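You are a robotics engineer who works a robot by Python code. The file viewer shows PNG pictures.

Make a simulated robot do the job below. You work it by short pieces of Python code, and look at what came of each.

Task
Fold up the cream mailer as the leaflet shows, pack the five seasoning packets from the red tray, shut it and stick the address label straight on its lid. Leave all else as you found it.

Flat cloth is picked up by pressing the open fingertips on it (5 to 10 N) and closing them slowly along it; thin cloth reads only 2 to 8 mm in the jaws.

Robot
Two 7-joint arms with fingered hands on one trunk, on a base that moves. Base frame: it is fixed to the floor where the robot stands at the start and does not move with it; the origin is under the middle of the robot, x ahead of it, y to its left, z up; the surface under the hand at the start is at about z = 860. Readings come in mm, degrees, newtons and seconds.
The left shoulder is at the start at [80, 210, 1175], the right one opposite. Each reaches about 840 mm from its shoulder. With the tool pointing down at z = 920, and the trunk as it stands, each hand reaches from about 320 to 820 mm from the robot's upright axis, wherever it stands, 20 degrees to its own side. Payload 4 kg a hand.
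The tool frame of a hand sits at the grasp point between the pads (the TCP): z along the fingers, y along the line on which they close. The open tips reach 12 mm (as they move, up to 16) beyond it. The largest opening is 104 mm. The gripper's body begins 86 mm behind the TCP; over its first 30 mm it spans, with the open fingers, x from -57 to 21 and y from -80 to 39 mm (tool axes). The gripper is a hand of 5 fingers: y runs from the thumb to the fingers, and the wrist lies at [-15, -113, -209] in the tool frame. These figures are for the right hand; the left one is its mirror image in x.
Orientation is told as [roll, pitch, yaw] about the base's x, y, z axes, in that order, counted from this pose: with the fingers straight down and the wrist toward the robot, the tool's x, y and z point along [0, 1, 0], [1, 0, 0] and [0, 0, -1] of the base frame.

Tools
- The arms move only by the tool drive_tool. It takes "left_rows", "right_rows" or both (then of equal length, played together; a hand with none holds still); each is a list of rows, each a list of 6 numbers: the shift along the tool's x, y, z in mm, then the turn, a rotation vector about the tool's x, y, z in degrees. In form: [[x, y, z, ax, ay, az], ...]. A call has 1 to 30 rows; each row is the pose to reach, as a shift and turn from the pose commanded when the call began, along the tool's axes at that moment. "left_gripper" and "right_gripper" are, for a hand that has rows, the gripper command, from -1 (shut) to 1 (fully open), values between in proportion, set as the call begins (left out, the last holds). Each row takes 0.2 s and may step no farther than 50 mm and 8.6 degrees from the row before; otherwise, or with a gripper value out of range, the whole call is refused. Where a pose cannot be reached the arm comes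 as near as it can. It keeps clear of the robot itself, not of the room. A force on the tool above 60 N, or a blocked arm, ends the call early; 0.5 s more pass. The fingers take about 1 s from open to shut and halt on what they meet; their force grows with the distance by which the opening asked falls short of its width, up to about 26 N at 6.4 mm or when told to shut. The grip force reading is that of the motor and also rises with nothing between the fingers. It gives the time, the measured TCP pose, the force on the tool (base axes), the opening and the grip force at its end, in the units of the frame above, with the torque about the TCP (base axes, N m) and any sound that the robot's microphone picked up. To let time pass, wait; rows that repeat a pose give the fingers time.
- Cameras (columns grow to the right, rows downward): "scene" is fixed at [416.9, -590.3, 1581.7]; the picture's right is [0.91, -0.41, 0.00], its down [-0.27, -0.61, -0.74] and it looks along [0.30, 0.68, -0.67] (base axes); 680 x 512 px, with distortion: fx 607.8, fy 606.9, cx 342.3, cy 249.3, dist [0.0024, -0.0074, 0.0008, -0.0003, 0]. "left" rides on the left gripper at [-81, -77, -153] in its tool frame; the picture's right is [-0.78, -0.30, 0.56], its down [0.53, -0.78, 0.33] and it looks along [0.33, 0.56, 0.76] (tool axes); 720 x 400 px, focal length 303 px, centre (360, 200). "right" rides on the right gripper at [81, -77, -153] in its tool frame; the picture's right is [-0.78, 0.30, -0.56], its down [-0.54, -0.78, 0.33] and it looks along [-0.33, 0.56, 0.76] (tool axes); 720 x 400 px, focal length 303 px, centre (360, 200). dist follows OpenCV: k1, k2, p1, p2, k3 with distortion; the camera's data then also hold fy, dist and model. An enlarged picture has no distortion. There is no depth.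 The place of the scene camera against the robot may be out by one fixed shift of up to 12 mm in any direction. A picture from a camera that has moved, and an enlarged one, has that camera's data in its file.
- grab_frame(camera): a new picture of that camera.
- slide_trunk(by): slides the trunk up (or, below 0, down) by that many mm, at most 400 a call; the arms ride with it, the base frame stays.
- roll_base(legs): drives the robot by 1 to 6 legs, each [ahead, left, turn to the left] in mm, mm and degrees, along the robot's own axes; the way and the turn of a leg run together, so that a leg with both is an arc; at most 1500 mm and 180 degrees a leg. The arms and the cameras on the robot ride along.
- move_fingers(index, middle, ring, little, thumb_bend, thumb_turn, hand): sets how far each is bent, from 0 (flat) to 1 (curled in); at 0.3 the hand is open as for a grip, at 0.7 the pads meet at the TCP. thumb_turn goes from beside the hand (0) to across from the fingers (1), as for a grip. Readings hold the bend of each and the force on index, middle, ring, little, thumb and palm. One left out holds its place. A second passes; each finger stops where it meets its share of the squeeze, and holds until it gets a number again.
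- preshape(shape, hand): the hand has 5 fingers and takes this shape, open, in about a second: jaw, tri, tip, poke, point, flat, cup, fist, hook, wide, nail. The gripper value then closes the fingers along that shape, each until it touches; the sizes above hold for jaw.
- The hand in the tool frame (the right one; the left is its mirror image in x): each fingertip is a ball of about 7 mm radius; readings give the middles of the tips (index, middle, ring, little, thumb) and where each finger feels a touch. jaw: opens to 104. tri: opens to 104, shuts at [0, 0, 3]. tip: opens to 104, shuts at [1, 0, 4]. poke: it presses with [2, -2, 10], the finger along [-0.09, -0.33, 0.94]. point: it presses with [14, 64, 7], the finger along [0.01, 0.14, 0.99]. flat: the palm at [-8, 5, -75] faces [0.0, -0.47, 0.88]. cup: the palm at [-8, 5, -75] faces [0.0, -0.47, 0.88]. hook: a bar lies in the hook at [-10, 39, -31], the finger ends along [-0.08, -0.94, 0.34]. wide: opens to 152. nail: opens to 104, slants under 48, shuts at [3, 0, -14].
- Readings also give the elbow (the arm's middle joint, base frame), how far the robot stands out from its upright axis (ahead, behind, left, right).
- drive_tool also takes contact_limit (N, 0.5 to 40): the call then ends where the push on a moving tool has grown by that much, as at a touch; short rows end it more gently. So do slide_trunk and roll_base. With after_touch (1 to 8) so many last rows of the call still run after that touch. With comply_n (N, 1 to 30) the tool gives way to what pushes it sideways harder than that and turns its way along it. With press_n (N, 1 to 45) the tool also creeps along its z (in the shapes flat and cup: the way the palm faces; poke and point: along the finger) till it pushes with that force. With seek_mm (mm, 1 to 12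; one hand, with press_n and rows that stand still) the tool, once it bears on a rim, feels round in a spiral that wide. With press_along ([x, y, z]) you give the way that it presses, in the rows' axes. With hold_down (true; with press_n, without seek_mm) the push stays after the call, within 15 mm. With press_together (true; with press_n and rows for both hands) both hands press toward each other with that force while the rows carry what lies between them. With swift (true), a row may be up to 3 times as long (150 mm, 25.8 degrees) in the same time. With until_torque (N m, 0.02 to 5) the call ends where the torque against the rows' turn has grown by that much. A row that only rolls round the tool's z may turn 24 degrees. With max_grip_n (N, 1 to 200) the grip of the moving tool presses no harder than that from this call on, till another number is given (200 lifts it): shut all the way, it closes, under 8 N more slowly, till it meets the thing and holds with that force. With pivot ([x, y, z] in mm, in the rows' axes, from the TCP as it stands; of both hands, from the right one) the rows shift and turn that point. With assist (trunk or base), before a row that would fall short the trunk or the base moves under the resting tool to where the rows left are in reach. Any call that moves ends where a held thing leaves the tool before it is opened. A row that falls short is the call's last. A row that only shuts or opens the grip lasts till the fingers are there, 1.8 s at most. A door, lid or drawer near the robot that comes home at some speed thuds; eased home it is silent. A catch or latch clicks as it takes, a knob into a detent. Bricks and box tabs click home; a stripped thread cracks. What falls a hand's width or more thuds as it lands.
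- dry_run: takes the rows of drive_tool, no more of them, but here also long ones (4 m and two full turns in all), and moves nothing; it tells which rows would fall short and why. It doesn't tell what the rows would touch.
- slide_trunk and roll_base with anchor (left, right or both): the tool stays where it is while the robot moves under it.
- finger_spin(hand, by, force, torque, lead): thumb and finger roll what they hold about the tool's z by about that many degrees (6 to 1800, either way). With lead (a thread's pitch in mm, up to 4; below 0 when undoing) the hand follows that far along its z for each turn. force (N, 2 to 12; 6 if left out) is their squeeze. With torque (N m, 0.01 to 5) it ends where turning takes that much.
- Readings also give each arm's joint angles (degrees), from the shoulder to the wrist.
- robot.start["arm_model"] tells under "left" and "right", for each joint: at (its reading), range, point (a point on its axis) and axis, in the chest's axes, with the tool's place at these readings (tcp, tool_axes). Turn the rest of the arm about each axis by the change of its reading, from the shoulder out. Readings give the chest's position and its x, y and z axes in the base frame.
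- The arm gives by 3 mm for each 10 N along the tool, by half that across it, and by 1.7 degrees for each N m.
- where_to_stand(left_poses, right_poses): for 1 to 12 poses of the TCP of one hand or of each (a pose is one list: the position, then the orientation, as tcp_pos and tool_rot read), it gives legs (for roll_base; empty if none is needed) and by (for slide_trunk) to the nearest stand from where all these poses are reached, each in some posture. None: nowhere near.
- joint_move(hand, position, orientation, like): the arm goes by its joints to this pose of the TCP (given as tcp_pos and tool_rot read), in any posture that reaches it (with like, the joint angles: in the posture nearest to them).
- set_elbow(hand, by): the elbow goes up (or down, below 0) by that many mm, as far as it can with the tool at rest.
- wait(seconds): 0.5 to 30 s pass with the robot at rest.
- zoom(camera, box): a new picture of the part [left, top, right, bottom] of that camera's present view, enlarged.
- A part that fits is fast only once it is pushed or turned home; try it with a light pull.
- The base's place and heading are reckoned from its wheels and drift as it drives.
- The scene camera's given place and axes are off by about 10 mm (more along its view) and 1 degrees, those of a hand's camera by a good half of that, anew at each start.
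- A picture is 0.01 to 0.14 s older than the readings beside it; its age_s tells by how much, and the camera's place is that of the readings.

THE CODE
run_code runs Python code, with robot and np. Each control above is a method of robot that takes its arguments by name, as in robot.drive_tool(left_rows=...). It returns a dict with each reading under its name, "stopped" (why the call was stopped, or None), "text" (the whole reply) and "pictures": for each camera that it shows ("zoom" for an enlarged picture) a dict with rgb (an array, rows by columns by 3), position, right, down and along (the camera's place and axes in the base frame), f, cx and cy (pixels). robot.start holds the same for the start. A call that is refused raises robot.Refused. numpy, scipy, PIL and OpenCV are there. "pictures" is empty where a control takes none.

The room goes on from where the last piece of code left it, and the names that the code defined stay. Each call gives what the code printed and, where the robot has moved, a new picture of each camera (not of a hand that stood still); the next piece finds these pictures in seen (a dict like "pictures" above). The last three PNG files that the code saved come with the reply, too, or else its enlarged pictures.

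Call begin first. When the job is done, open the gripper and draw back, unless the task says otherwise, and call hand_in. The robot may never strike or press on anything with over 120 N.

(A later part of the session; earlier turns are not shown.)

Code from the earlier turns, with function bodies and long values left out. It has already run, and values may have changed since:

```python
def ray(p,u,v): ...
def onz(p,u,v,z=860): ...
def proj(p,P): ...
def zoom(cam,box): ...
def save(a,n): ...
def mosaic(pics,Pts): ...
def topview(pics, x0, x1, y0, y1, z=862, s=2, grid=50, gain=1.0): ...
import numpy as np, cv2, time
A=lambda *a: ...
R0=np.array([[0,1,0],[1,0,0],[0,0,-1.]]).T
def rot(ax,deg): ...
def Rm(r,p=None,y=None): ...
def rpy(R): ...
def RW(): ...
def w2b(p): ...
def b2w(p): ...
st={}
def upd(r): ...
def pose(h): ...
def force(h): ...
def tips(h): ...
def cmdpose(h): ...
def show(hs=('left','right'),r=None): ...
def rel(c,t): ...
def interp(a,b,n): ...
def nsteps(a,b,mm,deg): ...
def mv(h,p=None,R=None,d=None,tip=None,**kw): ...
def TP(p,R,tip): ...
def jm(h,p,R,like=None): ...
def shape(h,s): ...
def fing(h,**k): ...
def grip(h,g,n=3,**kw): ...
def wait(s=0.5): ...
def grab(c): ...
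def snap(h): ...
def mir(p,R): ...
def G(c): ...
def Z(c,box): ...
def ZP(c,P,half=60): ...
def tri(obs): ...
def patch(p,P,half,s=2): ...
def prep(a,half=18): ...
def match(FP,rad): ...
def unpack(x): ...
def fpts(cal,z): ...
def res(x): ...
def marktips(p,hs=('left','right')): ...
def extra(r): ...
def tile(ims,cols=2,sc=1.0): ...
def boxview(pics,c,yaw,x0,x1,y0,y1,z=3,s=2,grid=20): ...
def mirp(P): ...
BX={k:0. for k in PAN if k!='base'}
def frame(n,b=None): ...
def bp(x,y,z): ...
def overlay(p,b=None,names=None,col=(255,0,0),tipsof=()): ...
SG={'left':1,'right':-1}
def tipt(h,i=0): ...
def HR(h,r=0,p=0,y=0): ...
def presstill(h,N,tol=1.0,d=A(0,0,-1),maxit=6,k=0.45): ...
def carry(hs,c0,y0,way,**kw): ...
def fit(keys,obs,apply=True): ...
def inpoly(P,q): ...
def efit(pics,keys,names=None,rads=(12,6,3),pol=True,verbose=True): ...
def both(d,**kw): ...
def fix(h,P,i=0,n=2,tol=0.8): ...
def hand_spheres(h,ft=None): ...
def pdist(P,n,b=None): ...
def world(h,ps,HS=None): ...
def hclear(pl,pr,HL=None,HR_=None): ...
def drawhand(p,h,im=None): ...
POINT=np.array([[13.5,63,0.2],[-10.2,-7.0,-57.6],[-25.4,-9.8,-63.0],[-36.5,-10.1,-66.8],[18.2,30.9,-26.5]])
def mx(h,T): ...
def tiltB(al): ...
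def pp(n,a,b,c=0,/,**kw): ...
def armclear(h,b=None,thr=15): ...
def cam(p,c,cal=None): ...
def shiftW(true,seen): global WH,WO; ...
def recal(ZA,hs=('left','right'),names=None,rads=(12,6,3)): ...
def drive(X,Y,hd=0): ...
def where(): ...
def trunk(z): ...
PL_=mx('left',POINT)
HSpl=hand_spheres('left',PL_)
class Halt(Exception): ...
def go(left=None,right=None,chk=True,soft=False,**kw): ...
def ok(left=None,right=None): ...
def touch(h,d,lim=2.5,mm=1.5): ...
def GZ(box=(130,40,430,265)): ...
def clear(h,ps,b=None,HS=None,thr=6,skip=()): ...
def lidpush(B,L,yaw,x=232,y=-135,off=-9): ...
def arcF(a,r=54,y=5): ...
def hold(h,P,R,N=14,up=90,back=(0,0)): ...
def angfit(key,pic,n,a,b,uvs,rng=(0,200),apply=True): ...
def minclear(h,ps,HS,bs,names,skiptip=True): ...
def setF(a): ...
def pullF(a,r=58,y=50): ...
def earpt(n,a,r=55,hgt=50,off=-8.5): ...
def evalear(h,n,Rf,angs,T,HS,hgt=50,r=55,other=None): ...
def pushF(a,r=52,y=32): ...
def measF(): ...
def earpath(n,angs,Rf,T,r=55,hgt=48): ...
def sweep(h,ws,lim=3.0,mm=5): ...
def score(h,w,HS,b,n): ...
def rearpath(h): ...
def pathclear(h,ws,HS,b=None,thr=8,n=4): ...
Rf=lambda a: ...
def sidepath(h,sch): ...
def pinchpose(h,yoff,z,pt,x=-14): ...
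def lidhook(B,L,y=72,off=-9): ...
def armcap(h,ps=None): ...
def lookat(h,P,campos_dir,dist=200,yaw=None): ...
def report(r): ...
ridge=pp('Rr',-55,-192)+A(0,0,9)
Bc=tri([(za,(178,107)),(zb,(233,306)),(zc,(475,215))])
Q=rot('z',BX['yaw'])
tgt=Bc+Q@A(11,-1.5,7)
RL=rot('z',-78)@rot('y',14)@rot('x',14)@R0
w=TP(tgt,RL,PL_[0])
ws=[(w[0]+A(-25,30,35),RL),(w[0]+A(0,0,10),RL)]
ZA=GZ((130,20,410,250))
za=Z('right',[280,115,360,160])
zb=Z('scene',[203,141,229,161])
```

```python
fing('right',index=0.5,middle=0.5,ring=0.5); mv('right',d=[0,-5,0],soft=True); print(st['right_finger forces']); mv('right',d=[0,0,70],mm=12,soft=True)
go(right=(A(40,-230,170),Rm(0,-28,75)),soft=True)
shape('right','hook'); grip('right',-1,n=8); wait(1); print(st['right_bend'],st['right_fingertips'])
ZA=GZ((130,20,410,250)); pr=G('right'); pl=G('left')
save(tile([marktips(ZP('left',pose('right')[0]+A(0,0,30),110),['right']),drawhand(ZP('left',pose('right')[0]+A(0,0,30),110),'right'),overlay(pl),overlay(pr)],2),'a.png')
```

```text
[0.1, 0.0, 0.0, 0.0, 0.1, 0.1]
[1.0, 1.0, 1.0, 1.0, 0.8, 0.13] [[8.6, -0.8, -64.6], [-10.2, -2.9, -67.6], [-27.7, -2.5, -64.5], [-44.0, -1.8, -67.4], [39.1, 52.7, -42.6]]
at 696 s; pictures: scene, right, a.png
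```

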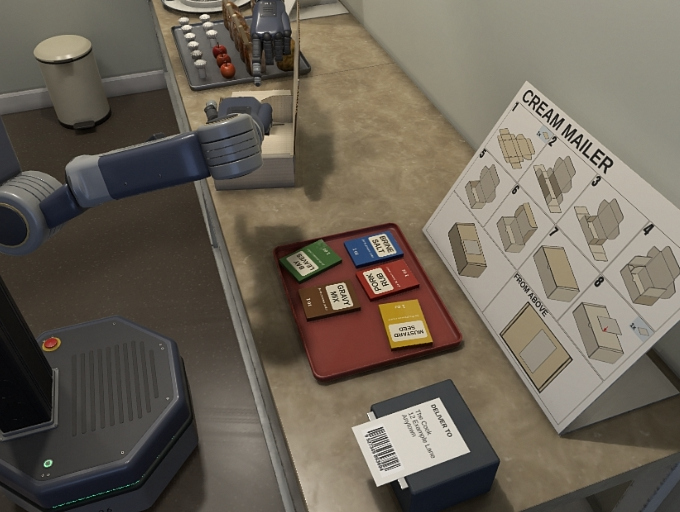

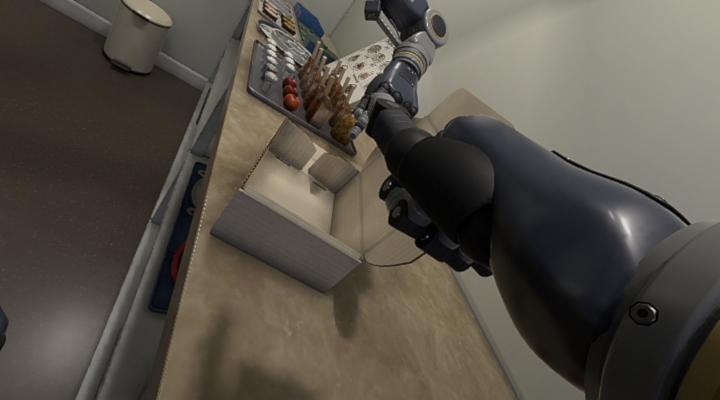

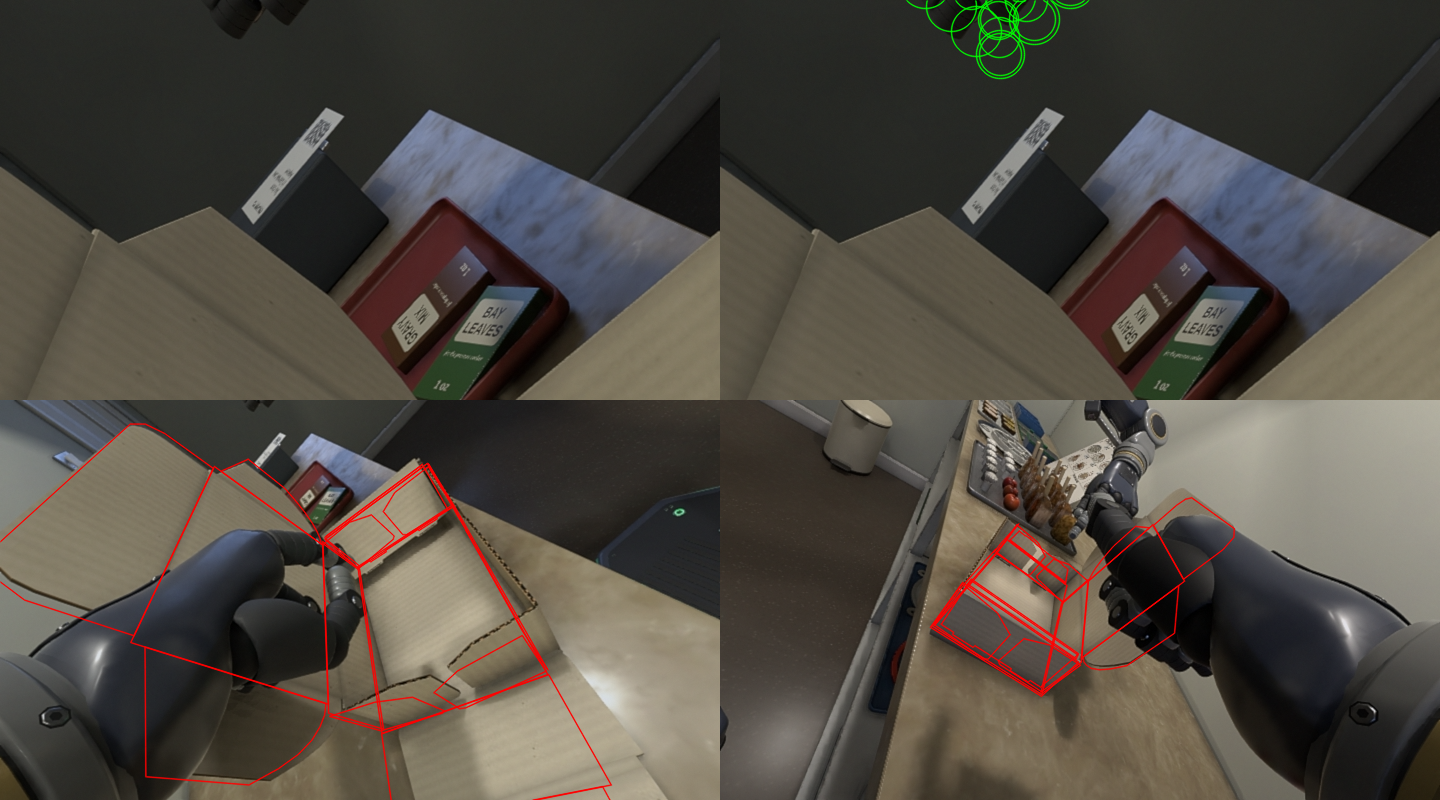

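```python
fit(['x','y','yaw','Sr'],[(pr,'Sr',-75.5,-116.5,211,235),(pr,'Sr',75.5,-116.5,325,292),(pr,'Sr',-75.5,-187.5,239,190),(pr,'Sr',75.5,-187.5,360,259),(pl,'F',-145.5,112.5,537,205),(pl,'Sl',-75.5,116.5,561,250)])
go(right=(A(90,-300,170),rot('x',-35)@Rm(0,-28,0)),soft=True); wait(.5)
p=ZP('scene',pose('right')[0]+A(0,0,40),45); pR,RR_=pose('right')
# picture rectified to the tool's y-z plane at the little finger (x=-44)
s=6; a,b=np.meshgrid(np.arange(-70*s,60*s)/s,np.arange(-110*s,0)/s); Pts=np.stack([np.full_like(a,-50),a,b],-1)@RR_.T+pR
im=np.clip(mosaic([p],Pts)*2.0,0,255).astype(np.uint8)
for y in range(-60,60,20): cv2.line(im,((y+70)*s,0),((y+70)*s,110*s),(0,255,255),1); cv2.putText(im,str(y),((y+70)*s+2,14),0,.5,(255,255,0),1)
for z in range(-100,0,20): cv2.line(im,(0,(z+110)*s),(130*s,(z+110)*s),(0,255,255),1); cv2.putText(im,str(z),(2,(z+110)*s-2),0,.5,(255,255,0),1)
save(im,'a.png'); print(RR_.T@(pR-p['position'])/np.linalg.norm(pR-p['position']))
```

```text
{'x': 102.4, 'y': -11.0, 'yaw': -14.4, 'Sr': 92.4} res mm [-1.6, -0.0, -0.7, 3.5, 3.5, -0.9, 1.2, 1.7, 0.2, 0.0, 3.2, 0.8]
[1.  0.1 0.1]
at 700 s; pictures: scene, right, a.png
```

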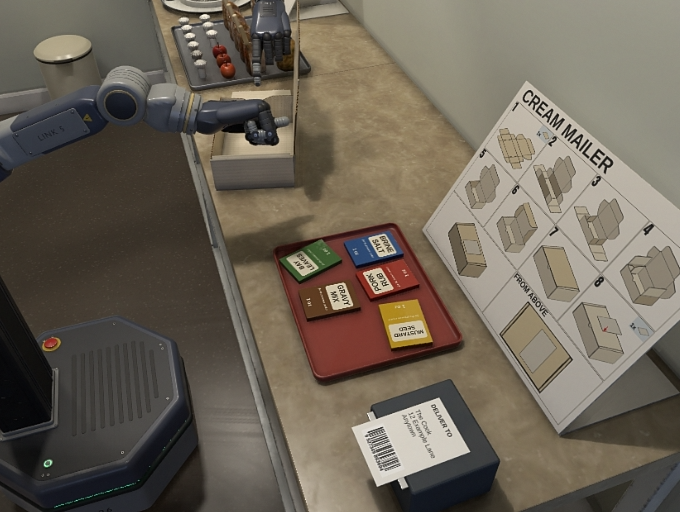

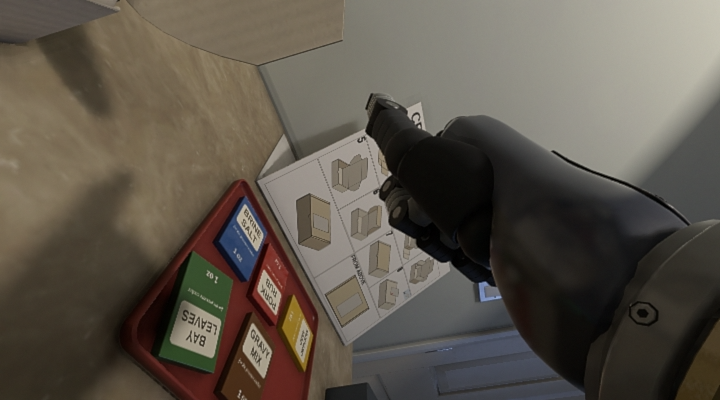

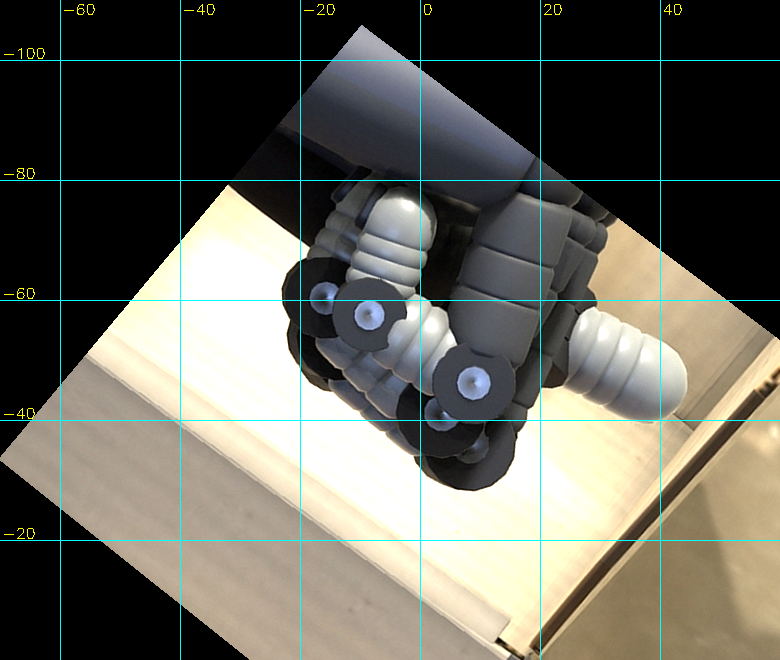

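```python
FIST=A(-11,-3,-30); BX.update(Sr=90,Rr=62,Ir=98,B=83,F=88)
def fistpose(h,z,x=-8,y=112): return TP(bp(x,SG[h]*y,z),HR(h,0,-38,90-SG[h]*BX['yaw']),mx(h,FIST))
HSfist=hand_spheres('right')
def footpose(h,y,z=20,x=-12): return TP(bp(x,y,z),HR(h,0,2,84-SG[h]*BX['yaw']),mx(h,POINT)[0])
wf=[fistpose('right',130,-20,140),fistpose('right',92)]; print(pathclear('right',wf,HSfist),ok(right=wf))
wl=[footpose('left',-20,100),footpose('left',-60,22)]; print(pathclear('left',wl,HSpl),clear('left',footpose('left',-101),dict(Ir=118),HSpl),hclear(footpose('left',-101),fistpose('right',74),HSpl,HSfist),ok(left=wl+[footpose('left',-101)]))
go(right=wf); touch('right',[0,0,-22],lim=3); print((pose('right')[0]+pose('right')[1]@FIST-bp(0,0,0))@rot('z',BX['yaw']),force('right'),st['right_finger forces'],st['right_touch'])
print(presstill('right',7,tol=1.5)); go(left=wl)
save(tile([ZP('right',bp(-40,-112,75),110)['rgb'],ZP('left',bp(-10,-108,45),130)['rgb']],2),'a.png')
```

```text
{'Rr': ('f1p', 5), 'Ir': ('f1p', 6)} ok
{} {'FEr': ('f0m', 4), 'Sr': ('f0m', 3), 'Ir': ('f0m', -3)} ('f0p', 'f1p', 1) ok
[  -8.2 -112.5   73.2] [ 0.7 -0.3  0.1] [0.0, 0.1, 0.1, 0.1, 0.1, 0.0] [None, None, None, None, [1.9, -14.6, 7.5]]
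[-0.8  0.2  8.2]
at 710 s; pictures: scene, right, left, a.png
```

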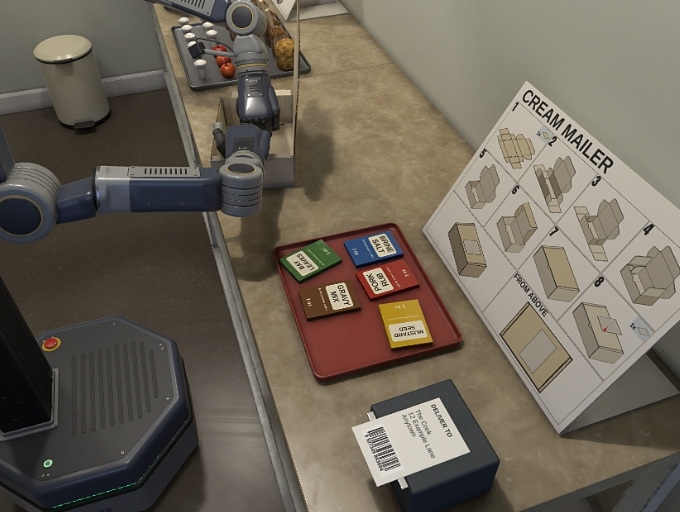

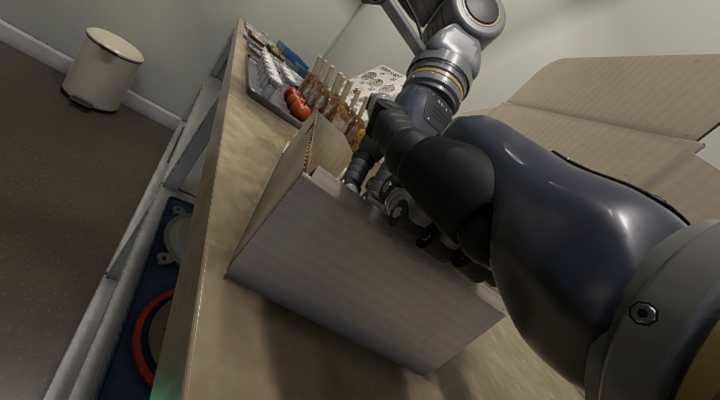

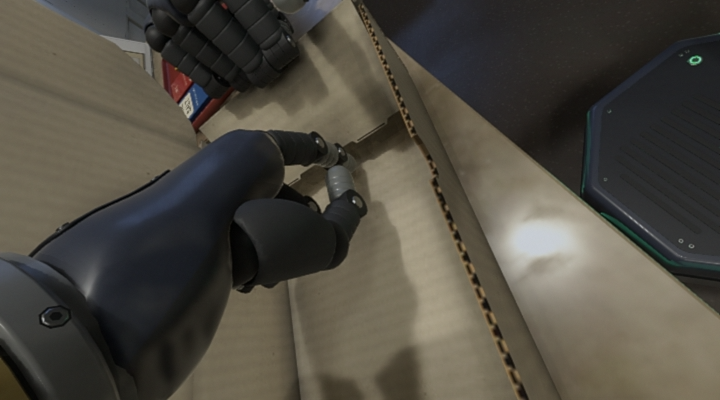

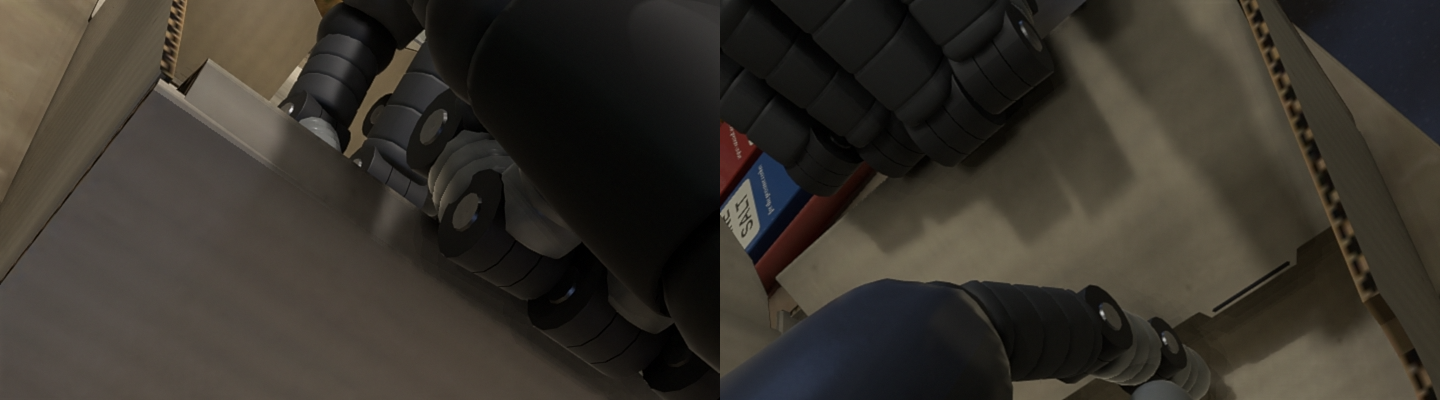

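```python
def footpose(h,y,z=20,x=-12,pt=-10): return TP(bp(x,y,z),HR(h,0,pt,84-SG[h]*BX['yaw']),mx(h,POINT)[0])
def inbox(P): return (P-bp(0,0,0))@rot('z',BX['yaw'])
go(left=footpose('left',-66,22),mm=8)
for y in (-78,-88,-95,-100,-103):
    go(left=footpose('left',y),mm=3,hold=1); print(y,inbox(tips('left')[0]),st['left_finger forces'][0],force('left'),force('right'))
    if st['left_finger forces'][0]>3.5: break
for i in range(10):
    mv('right',d=[0,0,-1.5],hold=2); print(inbox(pose('right')[0]+pose('right')[1]@FIST),force('right'),st['right_finger forces'],st['left_finger forces'][0])
    if force('right')[2]>30: break
save(tile([ZP('right',bp(-40,-112,75),110)['rgb'],np.clip(ZP('left',bp(-40,-108,15),70)['rgb']*1.8,0,255).astype(np.uint8)],2),'a.png')
```

```text
-78 [-13.  -72.9  17.1] 5.0 [ 1.2  3.6 -4.2] [-1.1 -1.5  7.7]
[  -7.1 -115.2   73.5] [-1.7 -3.  10.3] [0.1, 9.5, 0.0, 0.1, 0.0, 0.0] 6.0
[  -7.2 -115.3   73.6] [-1.  -2.5 12.1] [0.0, 11.7, 0.0, 0.0, 0.0, 0.0] 6.7
[  -7.3 -114.9   73.5] [-0.6 -3.2 13.9] [0.1, 13.5, 0.1, 0.0, 0.0, 0.0] 6.8
[  -7.1 -115.1   73.4] [-1.5 -1.3 16.4] [0.0, 15.8, 0.0, 0.0, 0.0, 0.0] 4.7
[  -7.  -115.    73.3] [-1.9 -2.5 20.4] [0.1, 19.8, 0.0, 0.1, 0.0, 0.0] 7.1
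[  -5.5 -116.9   72. ] [-0.7 -3.8 23. ] [0.1, 21.9, 0.0, 0.0, 0.1, 0.0] 7.5
[  -5.7 -117.3   71.6] [-2.2 -3.  25.9] [0.6, 25.0, 0.0, 0.1, 0.0, 0.1] 6.5
[  -5.7 -117.6   71.5] [-3.5 -2.7 28. ] [1.1, 26.9, 0.1, 0.0, 0.1, 0.1] 6.3
[  -7.  -117.3   71.6] [-4.3 -3.7 31.5] [2.2, 29.3, 0.0, 0.1, 0.0, 0.1] 6.1
at 720 s; pictures: scene, right, left, a.png
```

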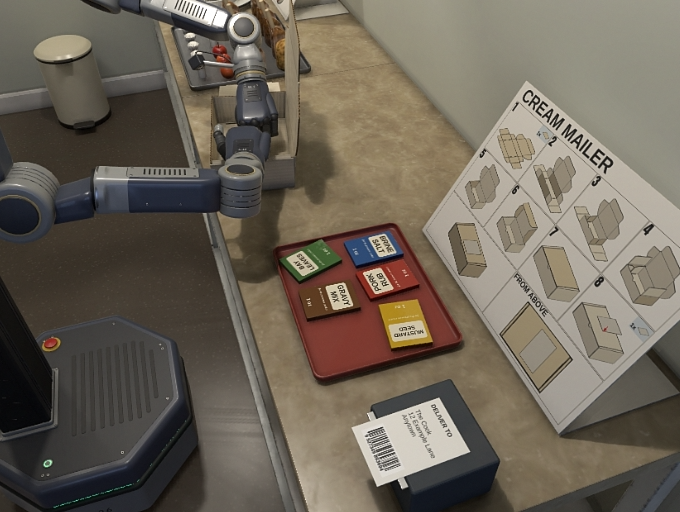

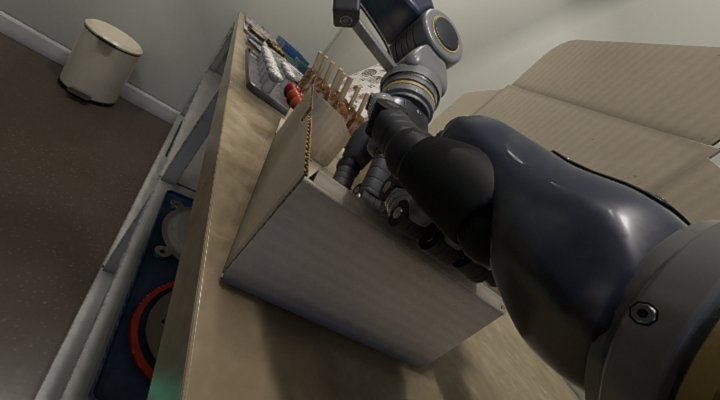

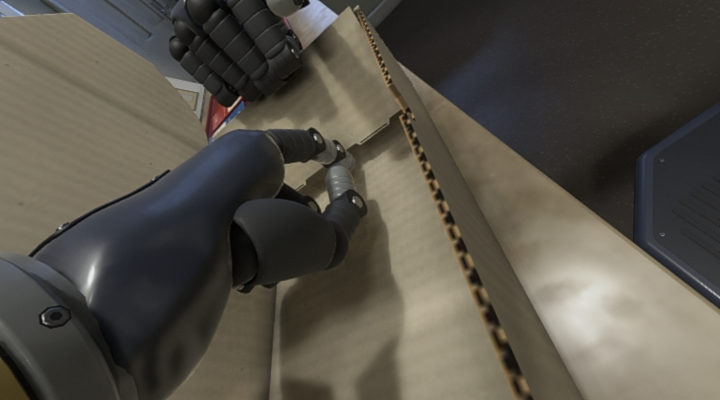

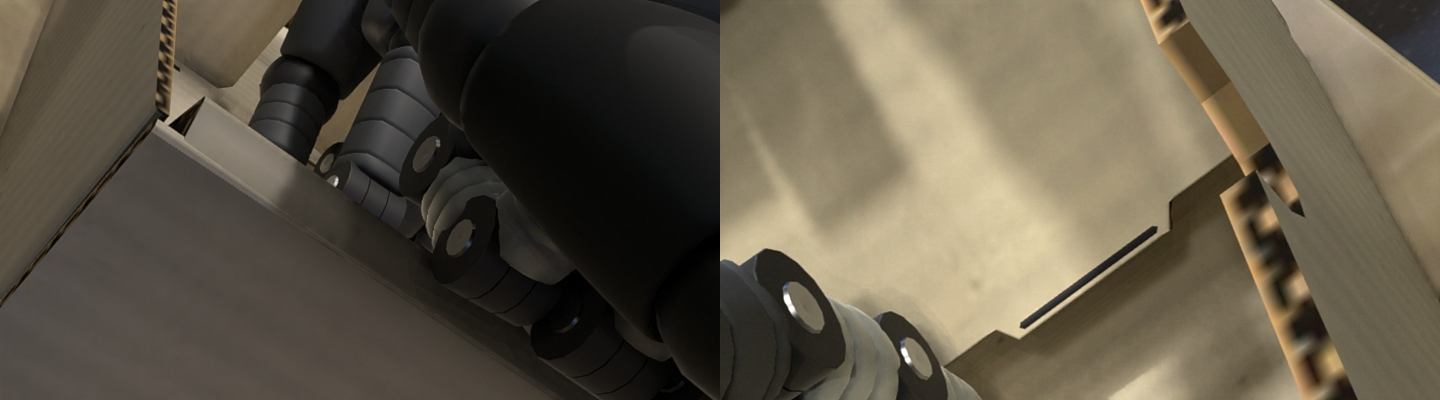

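```python
go(left=[footpose('left',-55,19),footpose('left',-55,38)],mm=6); print(force('right'),inbox(pose('right')[0]+pose('right')[1]@FIST))
z0=np.clip(ZP('left',bp(-30,-95,25),110)['rgb']*1.5,0,255).astype(np.uint8)
for y,z in ((-70,38),(-78,36),(-85,33),(-91,30),(-96,28),(-100,26),(-104,25),(-108,25)):
    go(left=footpose('left',y,z),mm=3,hold=1); print(y,inbox(tips('left')[0]),st['left_finger forces'][0],force('left'),force('right'),st['left_touch'][0])
    if st['left_finger forces'][0]>9: break
save(tile([z0,ZP('right',bp(-40,-112,75),110)['rgb'],np.clip(ZP('left',bp(-40,-108,15),70)['rgb']*1.8,0,255).astype(np.uint8)],2),'a.png')
```

```text
[-0.5  3.9 26.3] [  -5.6 -115.    69.6]
-70 [-13.  -70.3  37.5] 0.2 [0.3 0.4 0. ] [-0.3  2.  26.2] [-10.9, 69.6, -4.0]
-78 [-13.1 -75.9  36.9] 0.0 [-0.4  0.4 -0.9] [-0.1  1.7 25.7] [-10.9, 69.6, -4.0]
-85 [-13.1 -85.4  31.6] 0.1 [ 0.5 -0.1  0.1] [-0.3  2.4 26.6] [-10.9, 69.6, -4.0]
-91 [-11.7 -87.6  29.7] 0.0 [-1.2 -0.  -0.1] [-1.   2.6 24.6] [-10.9, 69.6, -4.0]
-96 [-14.2 -94.5  28.3] 0.0 [-0.5 -0.2  0.1] [-0.9  2.3 25.6] [-10.9, 69.6, -4.0]
-100 [-12.7 -97.9  26. ] 3.1 [-0.3  2.4  2.2] [-0.1  2.1 25.5] [-10.1, 65.3, 6.0]
-104 [-13.4 -97.2  25.1] 6.4 [-0.7  5.2  2.3] [ 0.1  1.3 25.2] [-9.7, 65.5, 7.2]
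-108 [ -10.3 -105.1   25.4] 9.9 [1.3 9.8 3.6] [-0.3 -3.3 24.9] [-8.8, 65.7, 6.7]
at 731 s; pictures: scene, left, a.png
```

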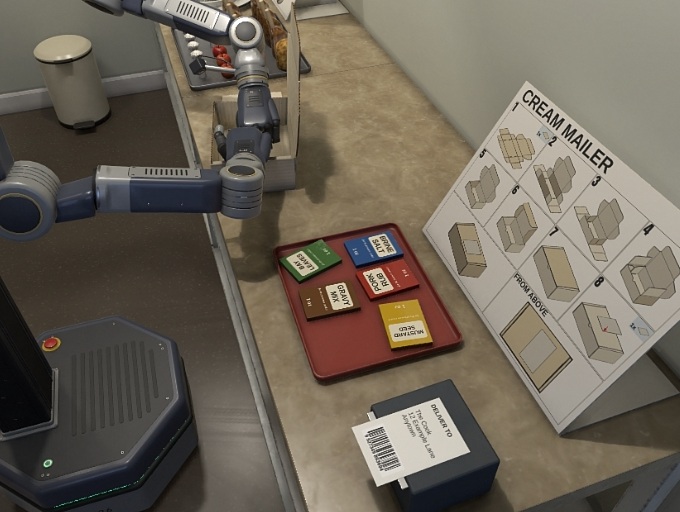

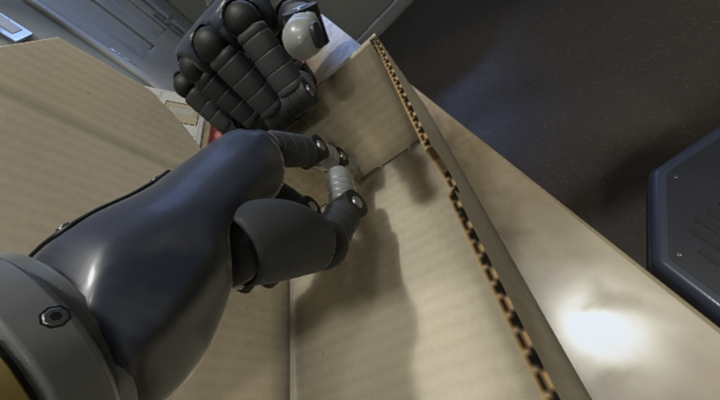

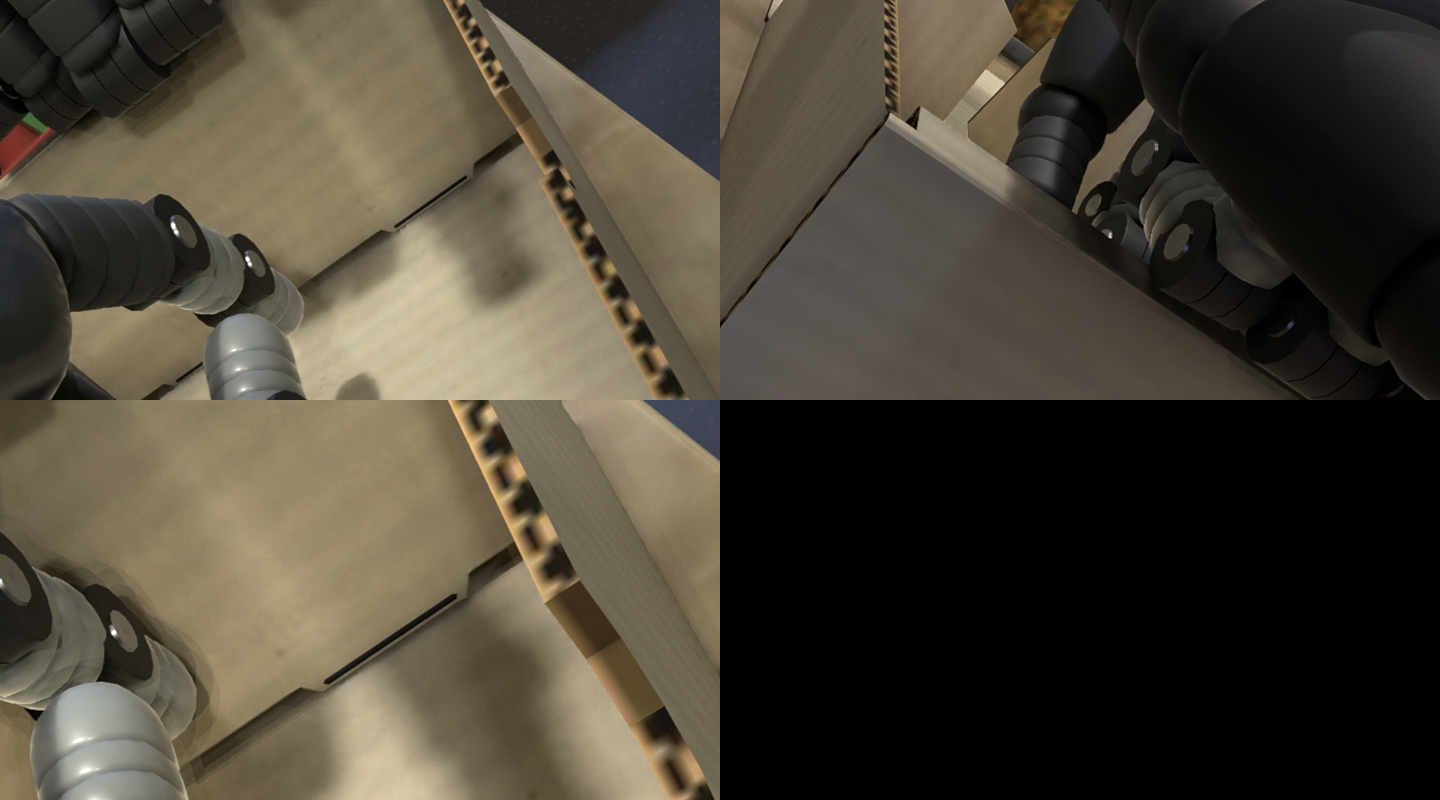

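```python
for i in range(7):
    mv('right',d=[0,0,1.5],hold=1); print(inbox(pose('right')[0]+pose('right')[1]@FIST),force('right'),st['left_finger forces'][0],inbox(tips('left')[0]))
    if force('right')[2]<9: break
save(tile([ZP('right',bp(-40,-112,75),110)['rgb'],np.clip(ZP('left',bp(-40,-108,15),70)['rgb']*1.8,0,255).astype(np.uint8)],2),'a.png')
```

```text
[  -6.2 -114.5   69.9] [-1.2 -4.2 21.1] 12.0 [ -11.3 -103.1   23.5]
[  -6.1 -114.3   69.8] [-1.  -4.4 19.1] 11.4 [ -10.4 -105.    22.6]
[  -5.5 -115.8   70.3] [-0.6 -3.5 12.3] 8.8 [ -10.2 -108.3   25.8]
[  -5.5 -115.6   70.6] [-1.4 -3.3 11.5] 6.6 [  -9.8 -112.    27.6]
[  -7.1 -115.2   69.1] [-0.3 -3.5 11. ] 4.5 [  -9.9 -112.8   26.7]
[  -7.2 -115.5   69.2] [ 0.8 -2.2  8.7] 3.1 [  -9.6 -112.4   26.2]
at 735 s; pictures: scene, left, a.png
```

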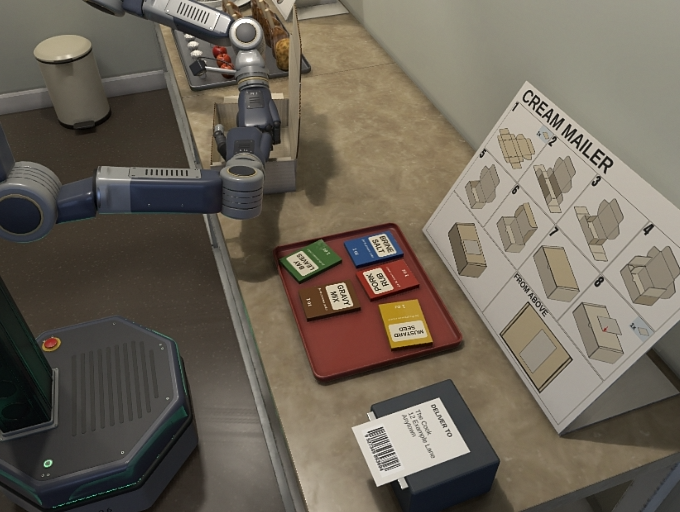

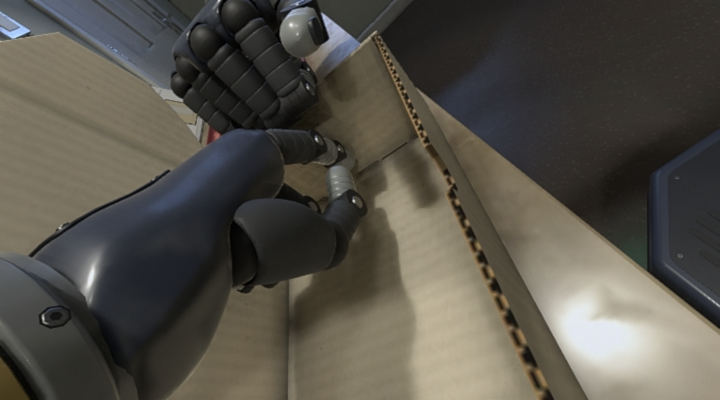

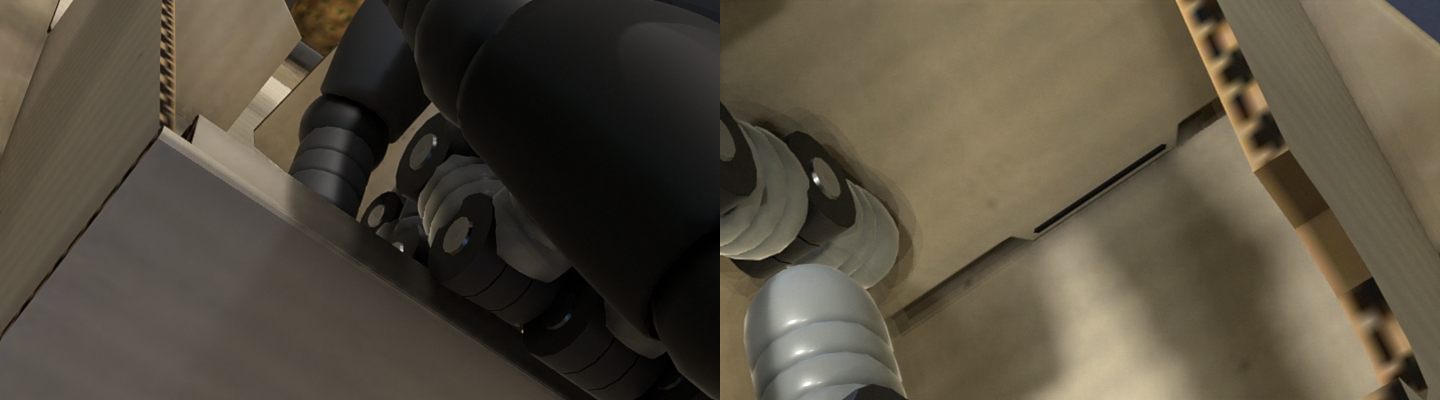

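```python
go(left=[footpose('left',-70,30),footpose('left',-20,110),TP(bp(0,60,140),Rm(0,-12,-85+BX['yaw']),PL_[0])],mm=15)
mv('right',d=[0,0,12],mm=4); go(right=[fistpose('right',150,-30,150)]); shape('right','jaw')
go(right=(bp(-20,-130,135),Rm(0,-8,90+BX['yaw'])))
ZA=GZ((130,20,410,250)); pr=G('right'); pl=G('left')
save(tile([overlay(pl),overlay(pr),np.clip(ZP('left',bp(0,-108,20),70)['rgb']*1.6,0,255).astype(np.uint8)],2),'a.png')
```

```text
at 745 s; pictures: scene, right, left, a.png
```

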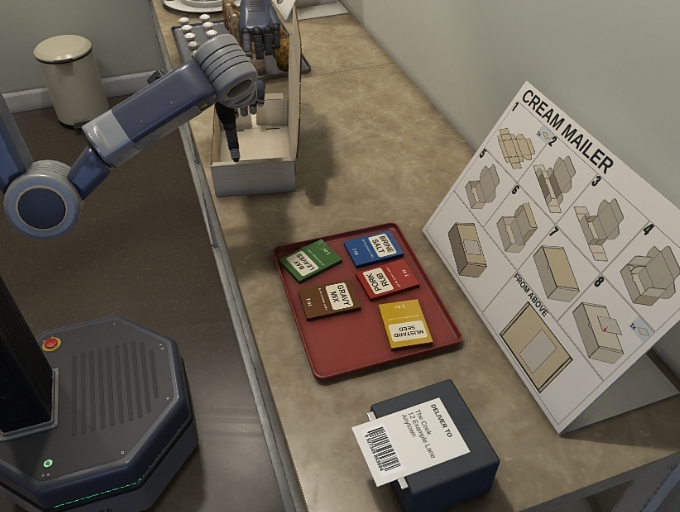

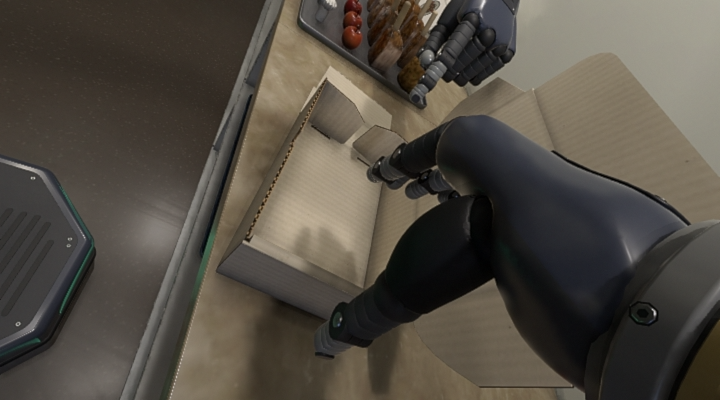

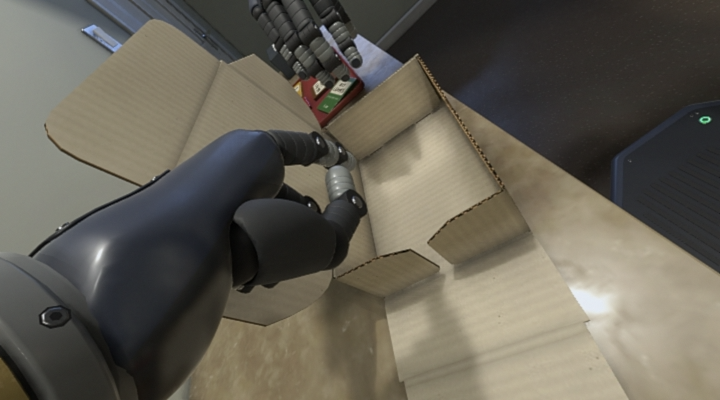

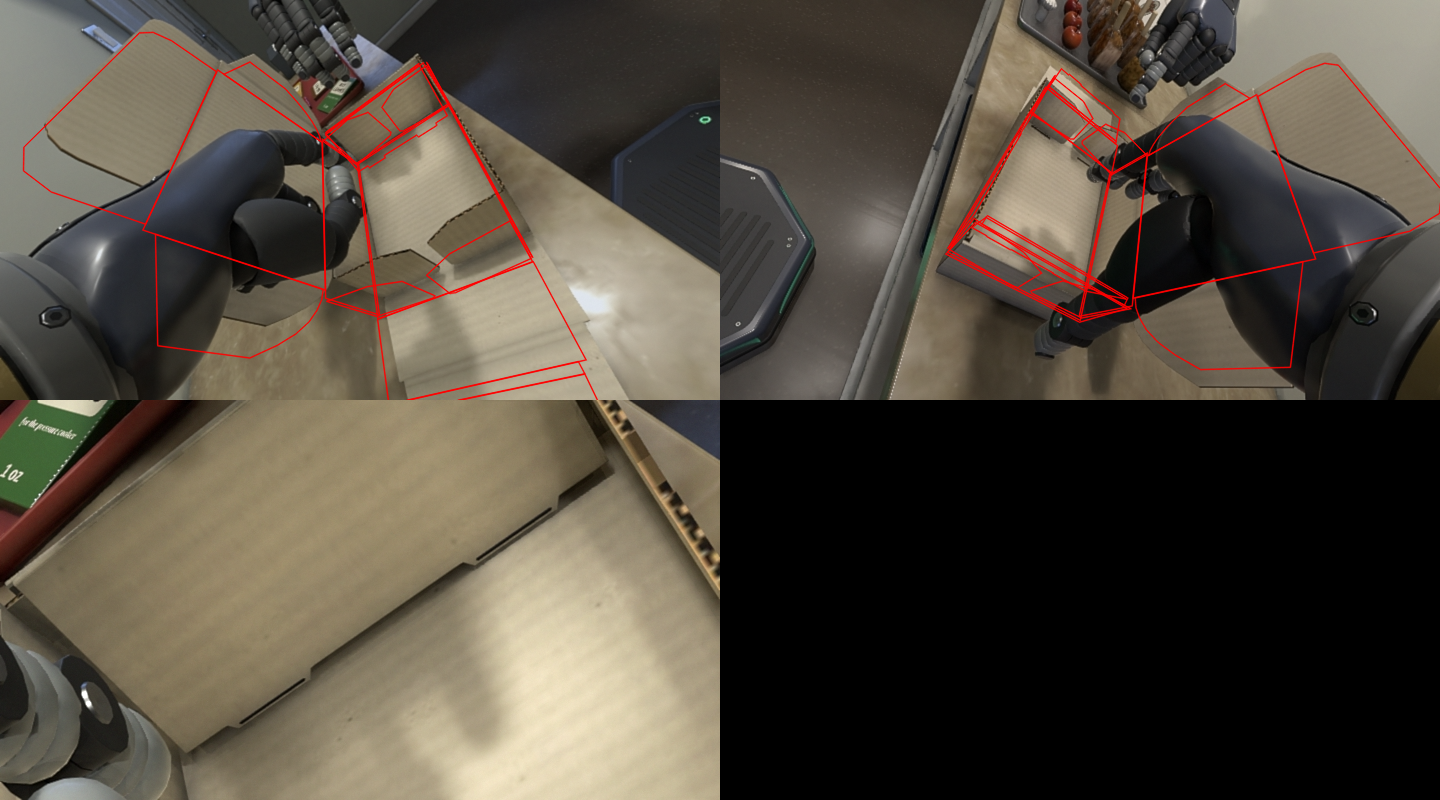

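```python
fit(['x','y','yaw','Sr'],[(pr,'Sr',-75.5,-116.5,216,271),(pr,'Sr',-75.5,-187.5,243,240),(pl,'F',-145.5,112.5,503,190),(pl,'Sl',-75.5,116.5,531,232),(pl,'Sl',75.5,116.5,384,297),(pl,'Sr',-75.5,-187.5,418,54)])
BX.update(Rr=80,Ir=93)
def wallgrip(h,z,x=-14,y=110): return (bp(x,SG[h]*y,z),HR(h,0,0,90-SG[h]*BX['yaw']))
HSj=hand_spheres('right'); w=[wallgrip('right',100),wallgrip('right',30)]; print(pathclear('right',w,HSj),hclear(pose('left'),w[0]))
go(right=w)
r=grip('right',-1,n=10); print(st['right_width'],st['right_gripper_force'],st['right_finger forces'],force('right')); wait(1); print(st['right_width'],st['right_finger forces'],st['right_fingertips'])
save(np.clip(ZP('left',bp(0,-108,20),70)['rgb']*1.6,0,255).astype(np.uint8),'a.png')
```

```text
{'x': 93.4, 'y': -27.7, 'yaw': -12.4, 'Sr': 92.4} res mm [-3.0, 3.0, -0.2, 1.3, 0.9, -1.1, 0.3, 2.1, -2.0, 3.5, 2.0, 1.7]
{} ('tip0', 'f3m', 113)
8.0 26.1 [5.0, 21.3, 0.1, 0.0, 26.2, 0.0] [-0.6 -0.8  1.1]
5.5 [7.3, 23.1, 0.1, 0.0, 30.0, 0.0] [[6.3, 26.7, 3.8], [-11.8, 3.0, 5.3], [-27.3, 6.7, -2.3], [-43.1, 38.2, -11.9], [6.0, -3.2, 1.2]]
at 753 s; pictures: scene, right, a.png
```

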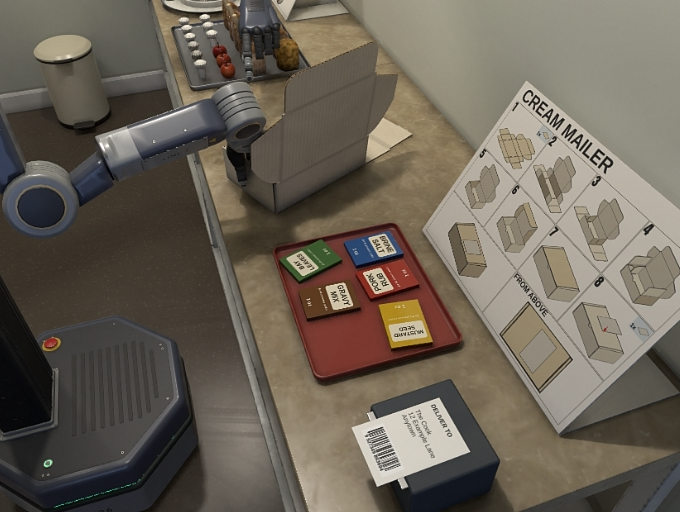

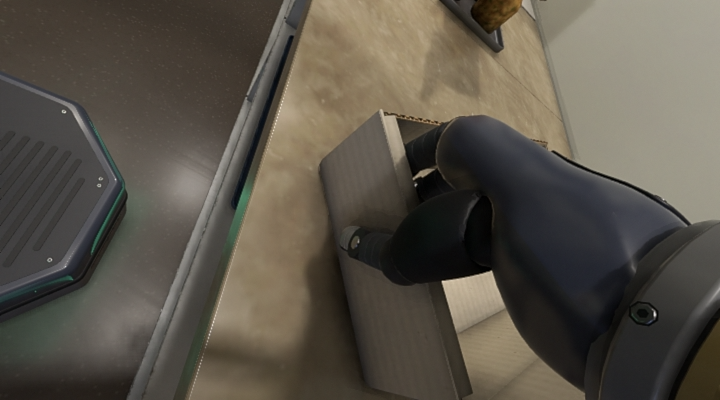

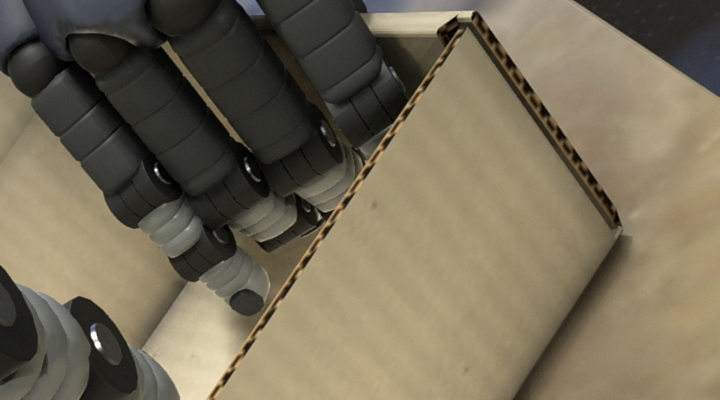

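```python
ZA=GZ((200,20,440,230)); pr=G('right'); pl=G('left'); BX.update(x=160,y=-80,yaw=-58)
S_=G('scene'); fit(['x','y','yaw'],[(S_,'base',75,-116.5,276,212),(S_,'base',75,116.5,366,163),(S_,'Il',68.5,263,412,135),(pr,'Sr',-75.5,-116.5,319,167),(pr,'Sr',-75.5,-187.5,381,110)])
c=cmdpose('right'); print(rpy(c[1]),ok(right=(c[0],rot('z',30)@c[1])),clear('right',pose('right'),None,None,thr=10))
save(tile([overlay(ZA),overlay(pr)],2),'a.png')
```

```text
{'x': 165.9, 'y': -93.0, 'yaw': -65.7} res mm [-1.4, 2.0, 0.1, -1.0, 1.2, -1.9, -0.3, -1.4, 0.0, 2.3]
[-0.4  0.  77.3] ok {'FEr': ('tip4', -1), 'BEr': ('tip1', 8), 'Dr': ('wrist', -6), 'Sr': ('tip0', 0), 'Rr': ('f0p', -5), 'Ir': ('f0d', -8)}
at 753 s; pictures: scene, a.png
```

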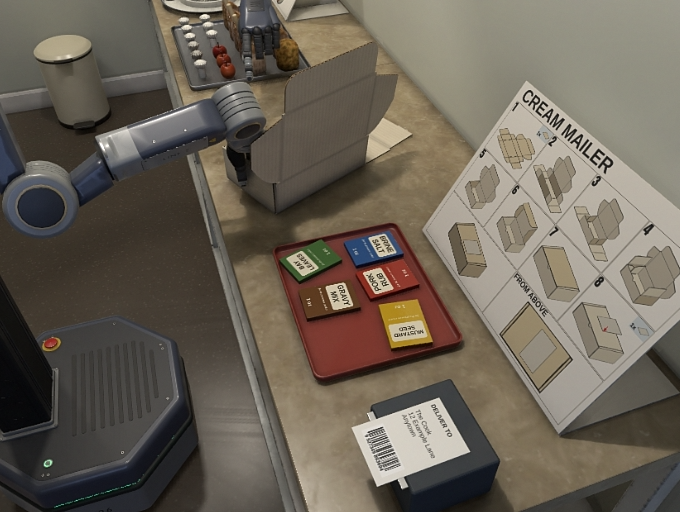

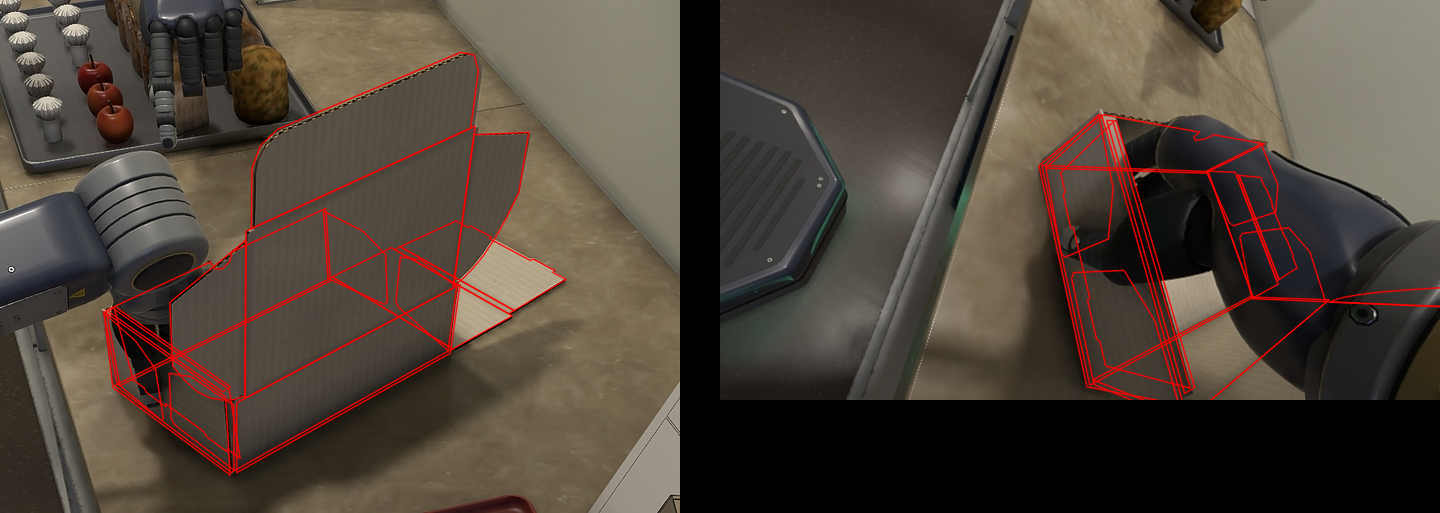

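```python
grip('right',-0.3,n=6); c=cmdpose('right'); go(right=(bp(-14,-110,32),Rm(0,0,55)),mm=5,deg=4,soft=True); mv('right',d=[0,0,85],mm=15,soft=True)
go(right=(bp(-20,-140,125),Rm(0,-5,90+BX['yaw']))); shape('right','tip')
ZA=GZ((200,20,440,230)); efit([ZA],['x','y','yaw','B'],names=['Sl','Il','L','T','Dl','Dr'],rads=(12,6,3))
w=TP(bp(-60,-20,125),Rm(0,5,-100),PL_[0]); print(hclear(w,pose('right')),clear('left',w,None,HSpl,thr=20),ok(left=w))
pr=G('right'); save(tile([overlay(ZA),overlay(pr)],2),'a.png')
```

```text
efit {'x': 160.1, 'y': -84.6, 'yaw': -66.5, 'B': 81.9} n 39 med 0.53
('f0m', 'f0m', 56) {} ok
at 762 s; pictures: scene, right, a.png
```

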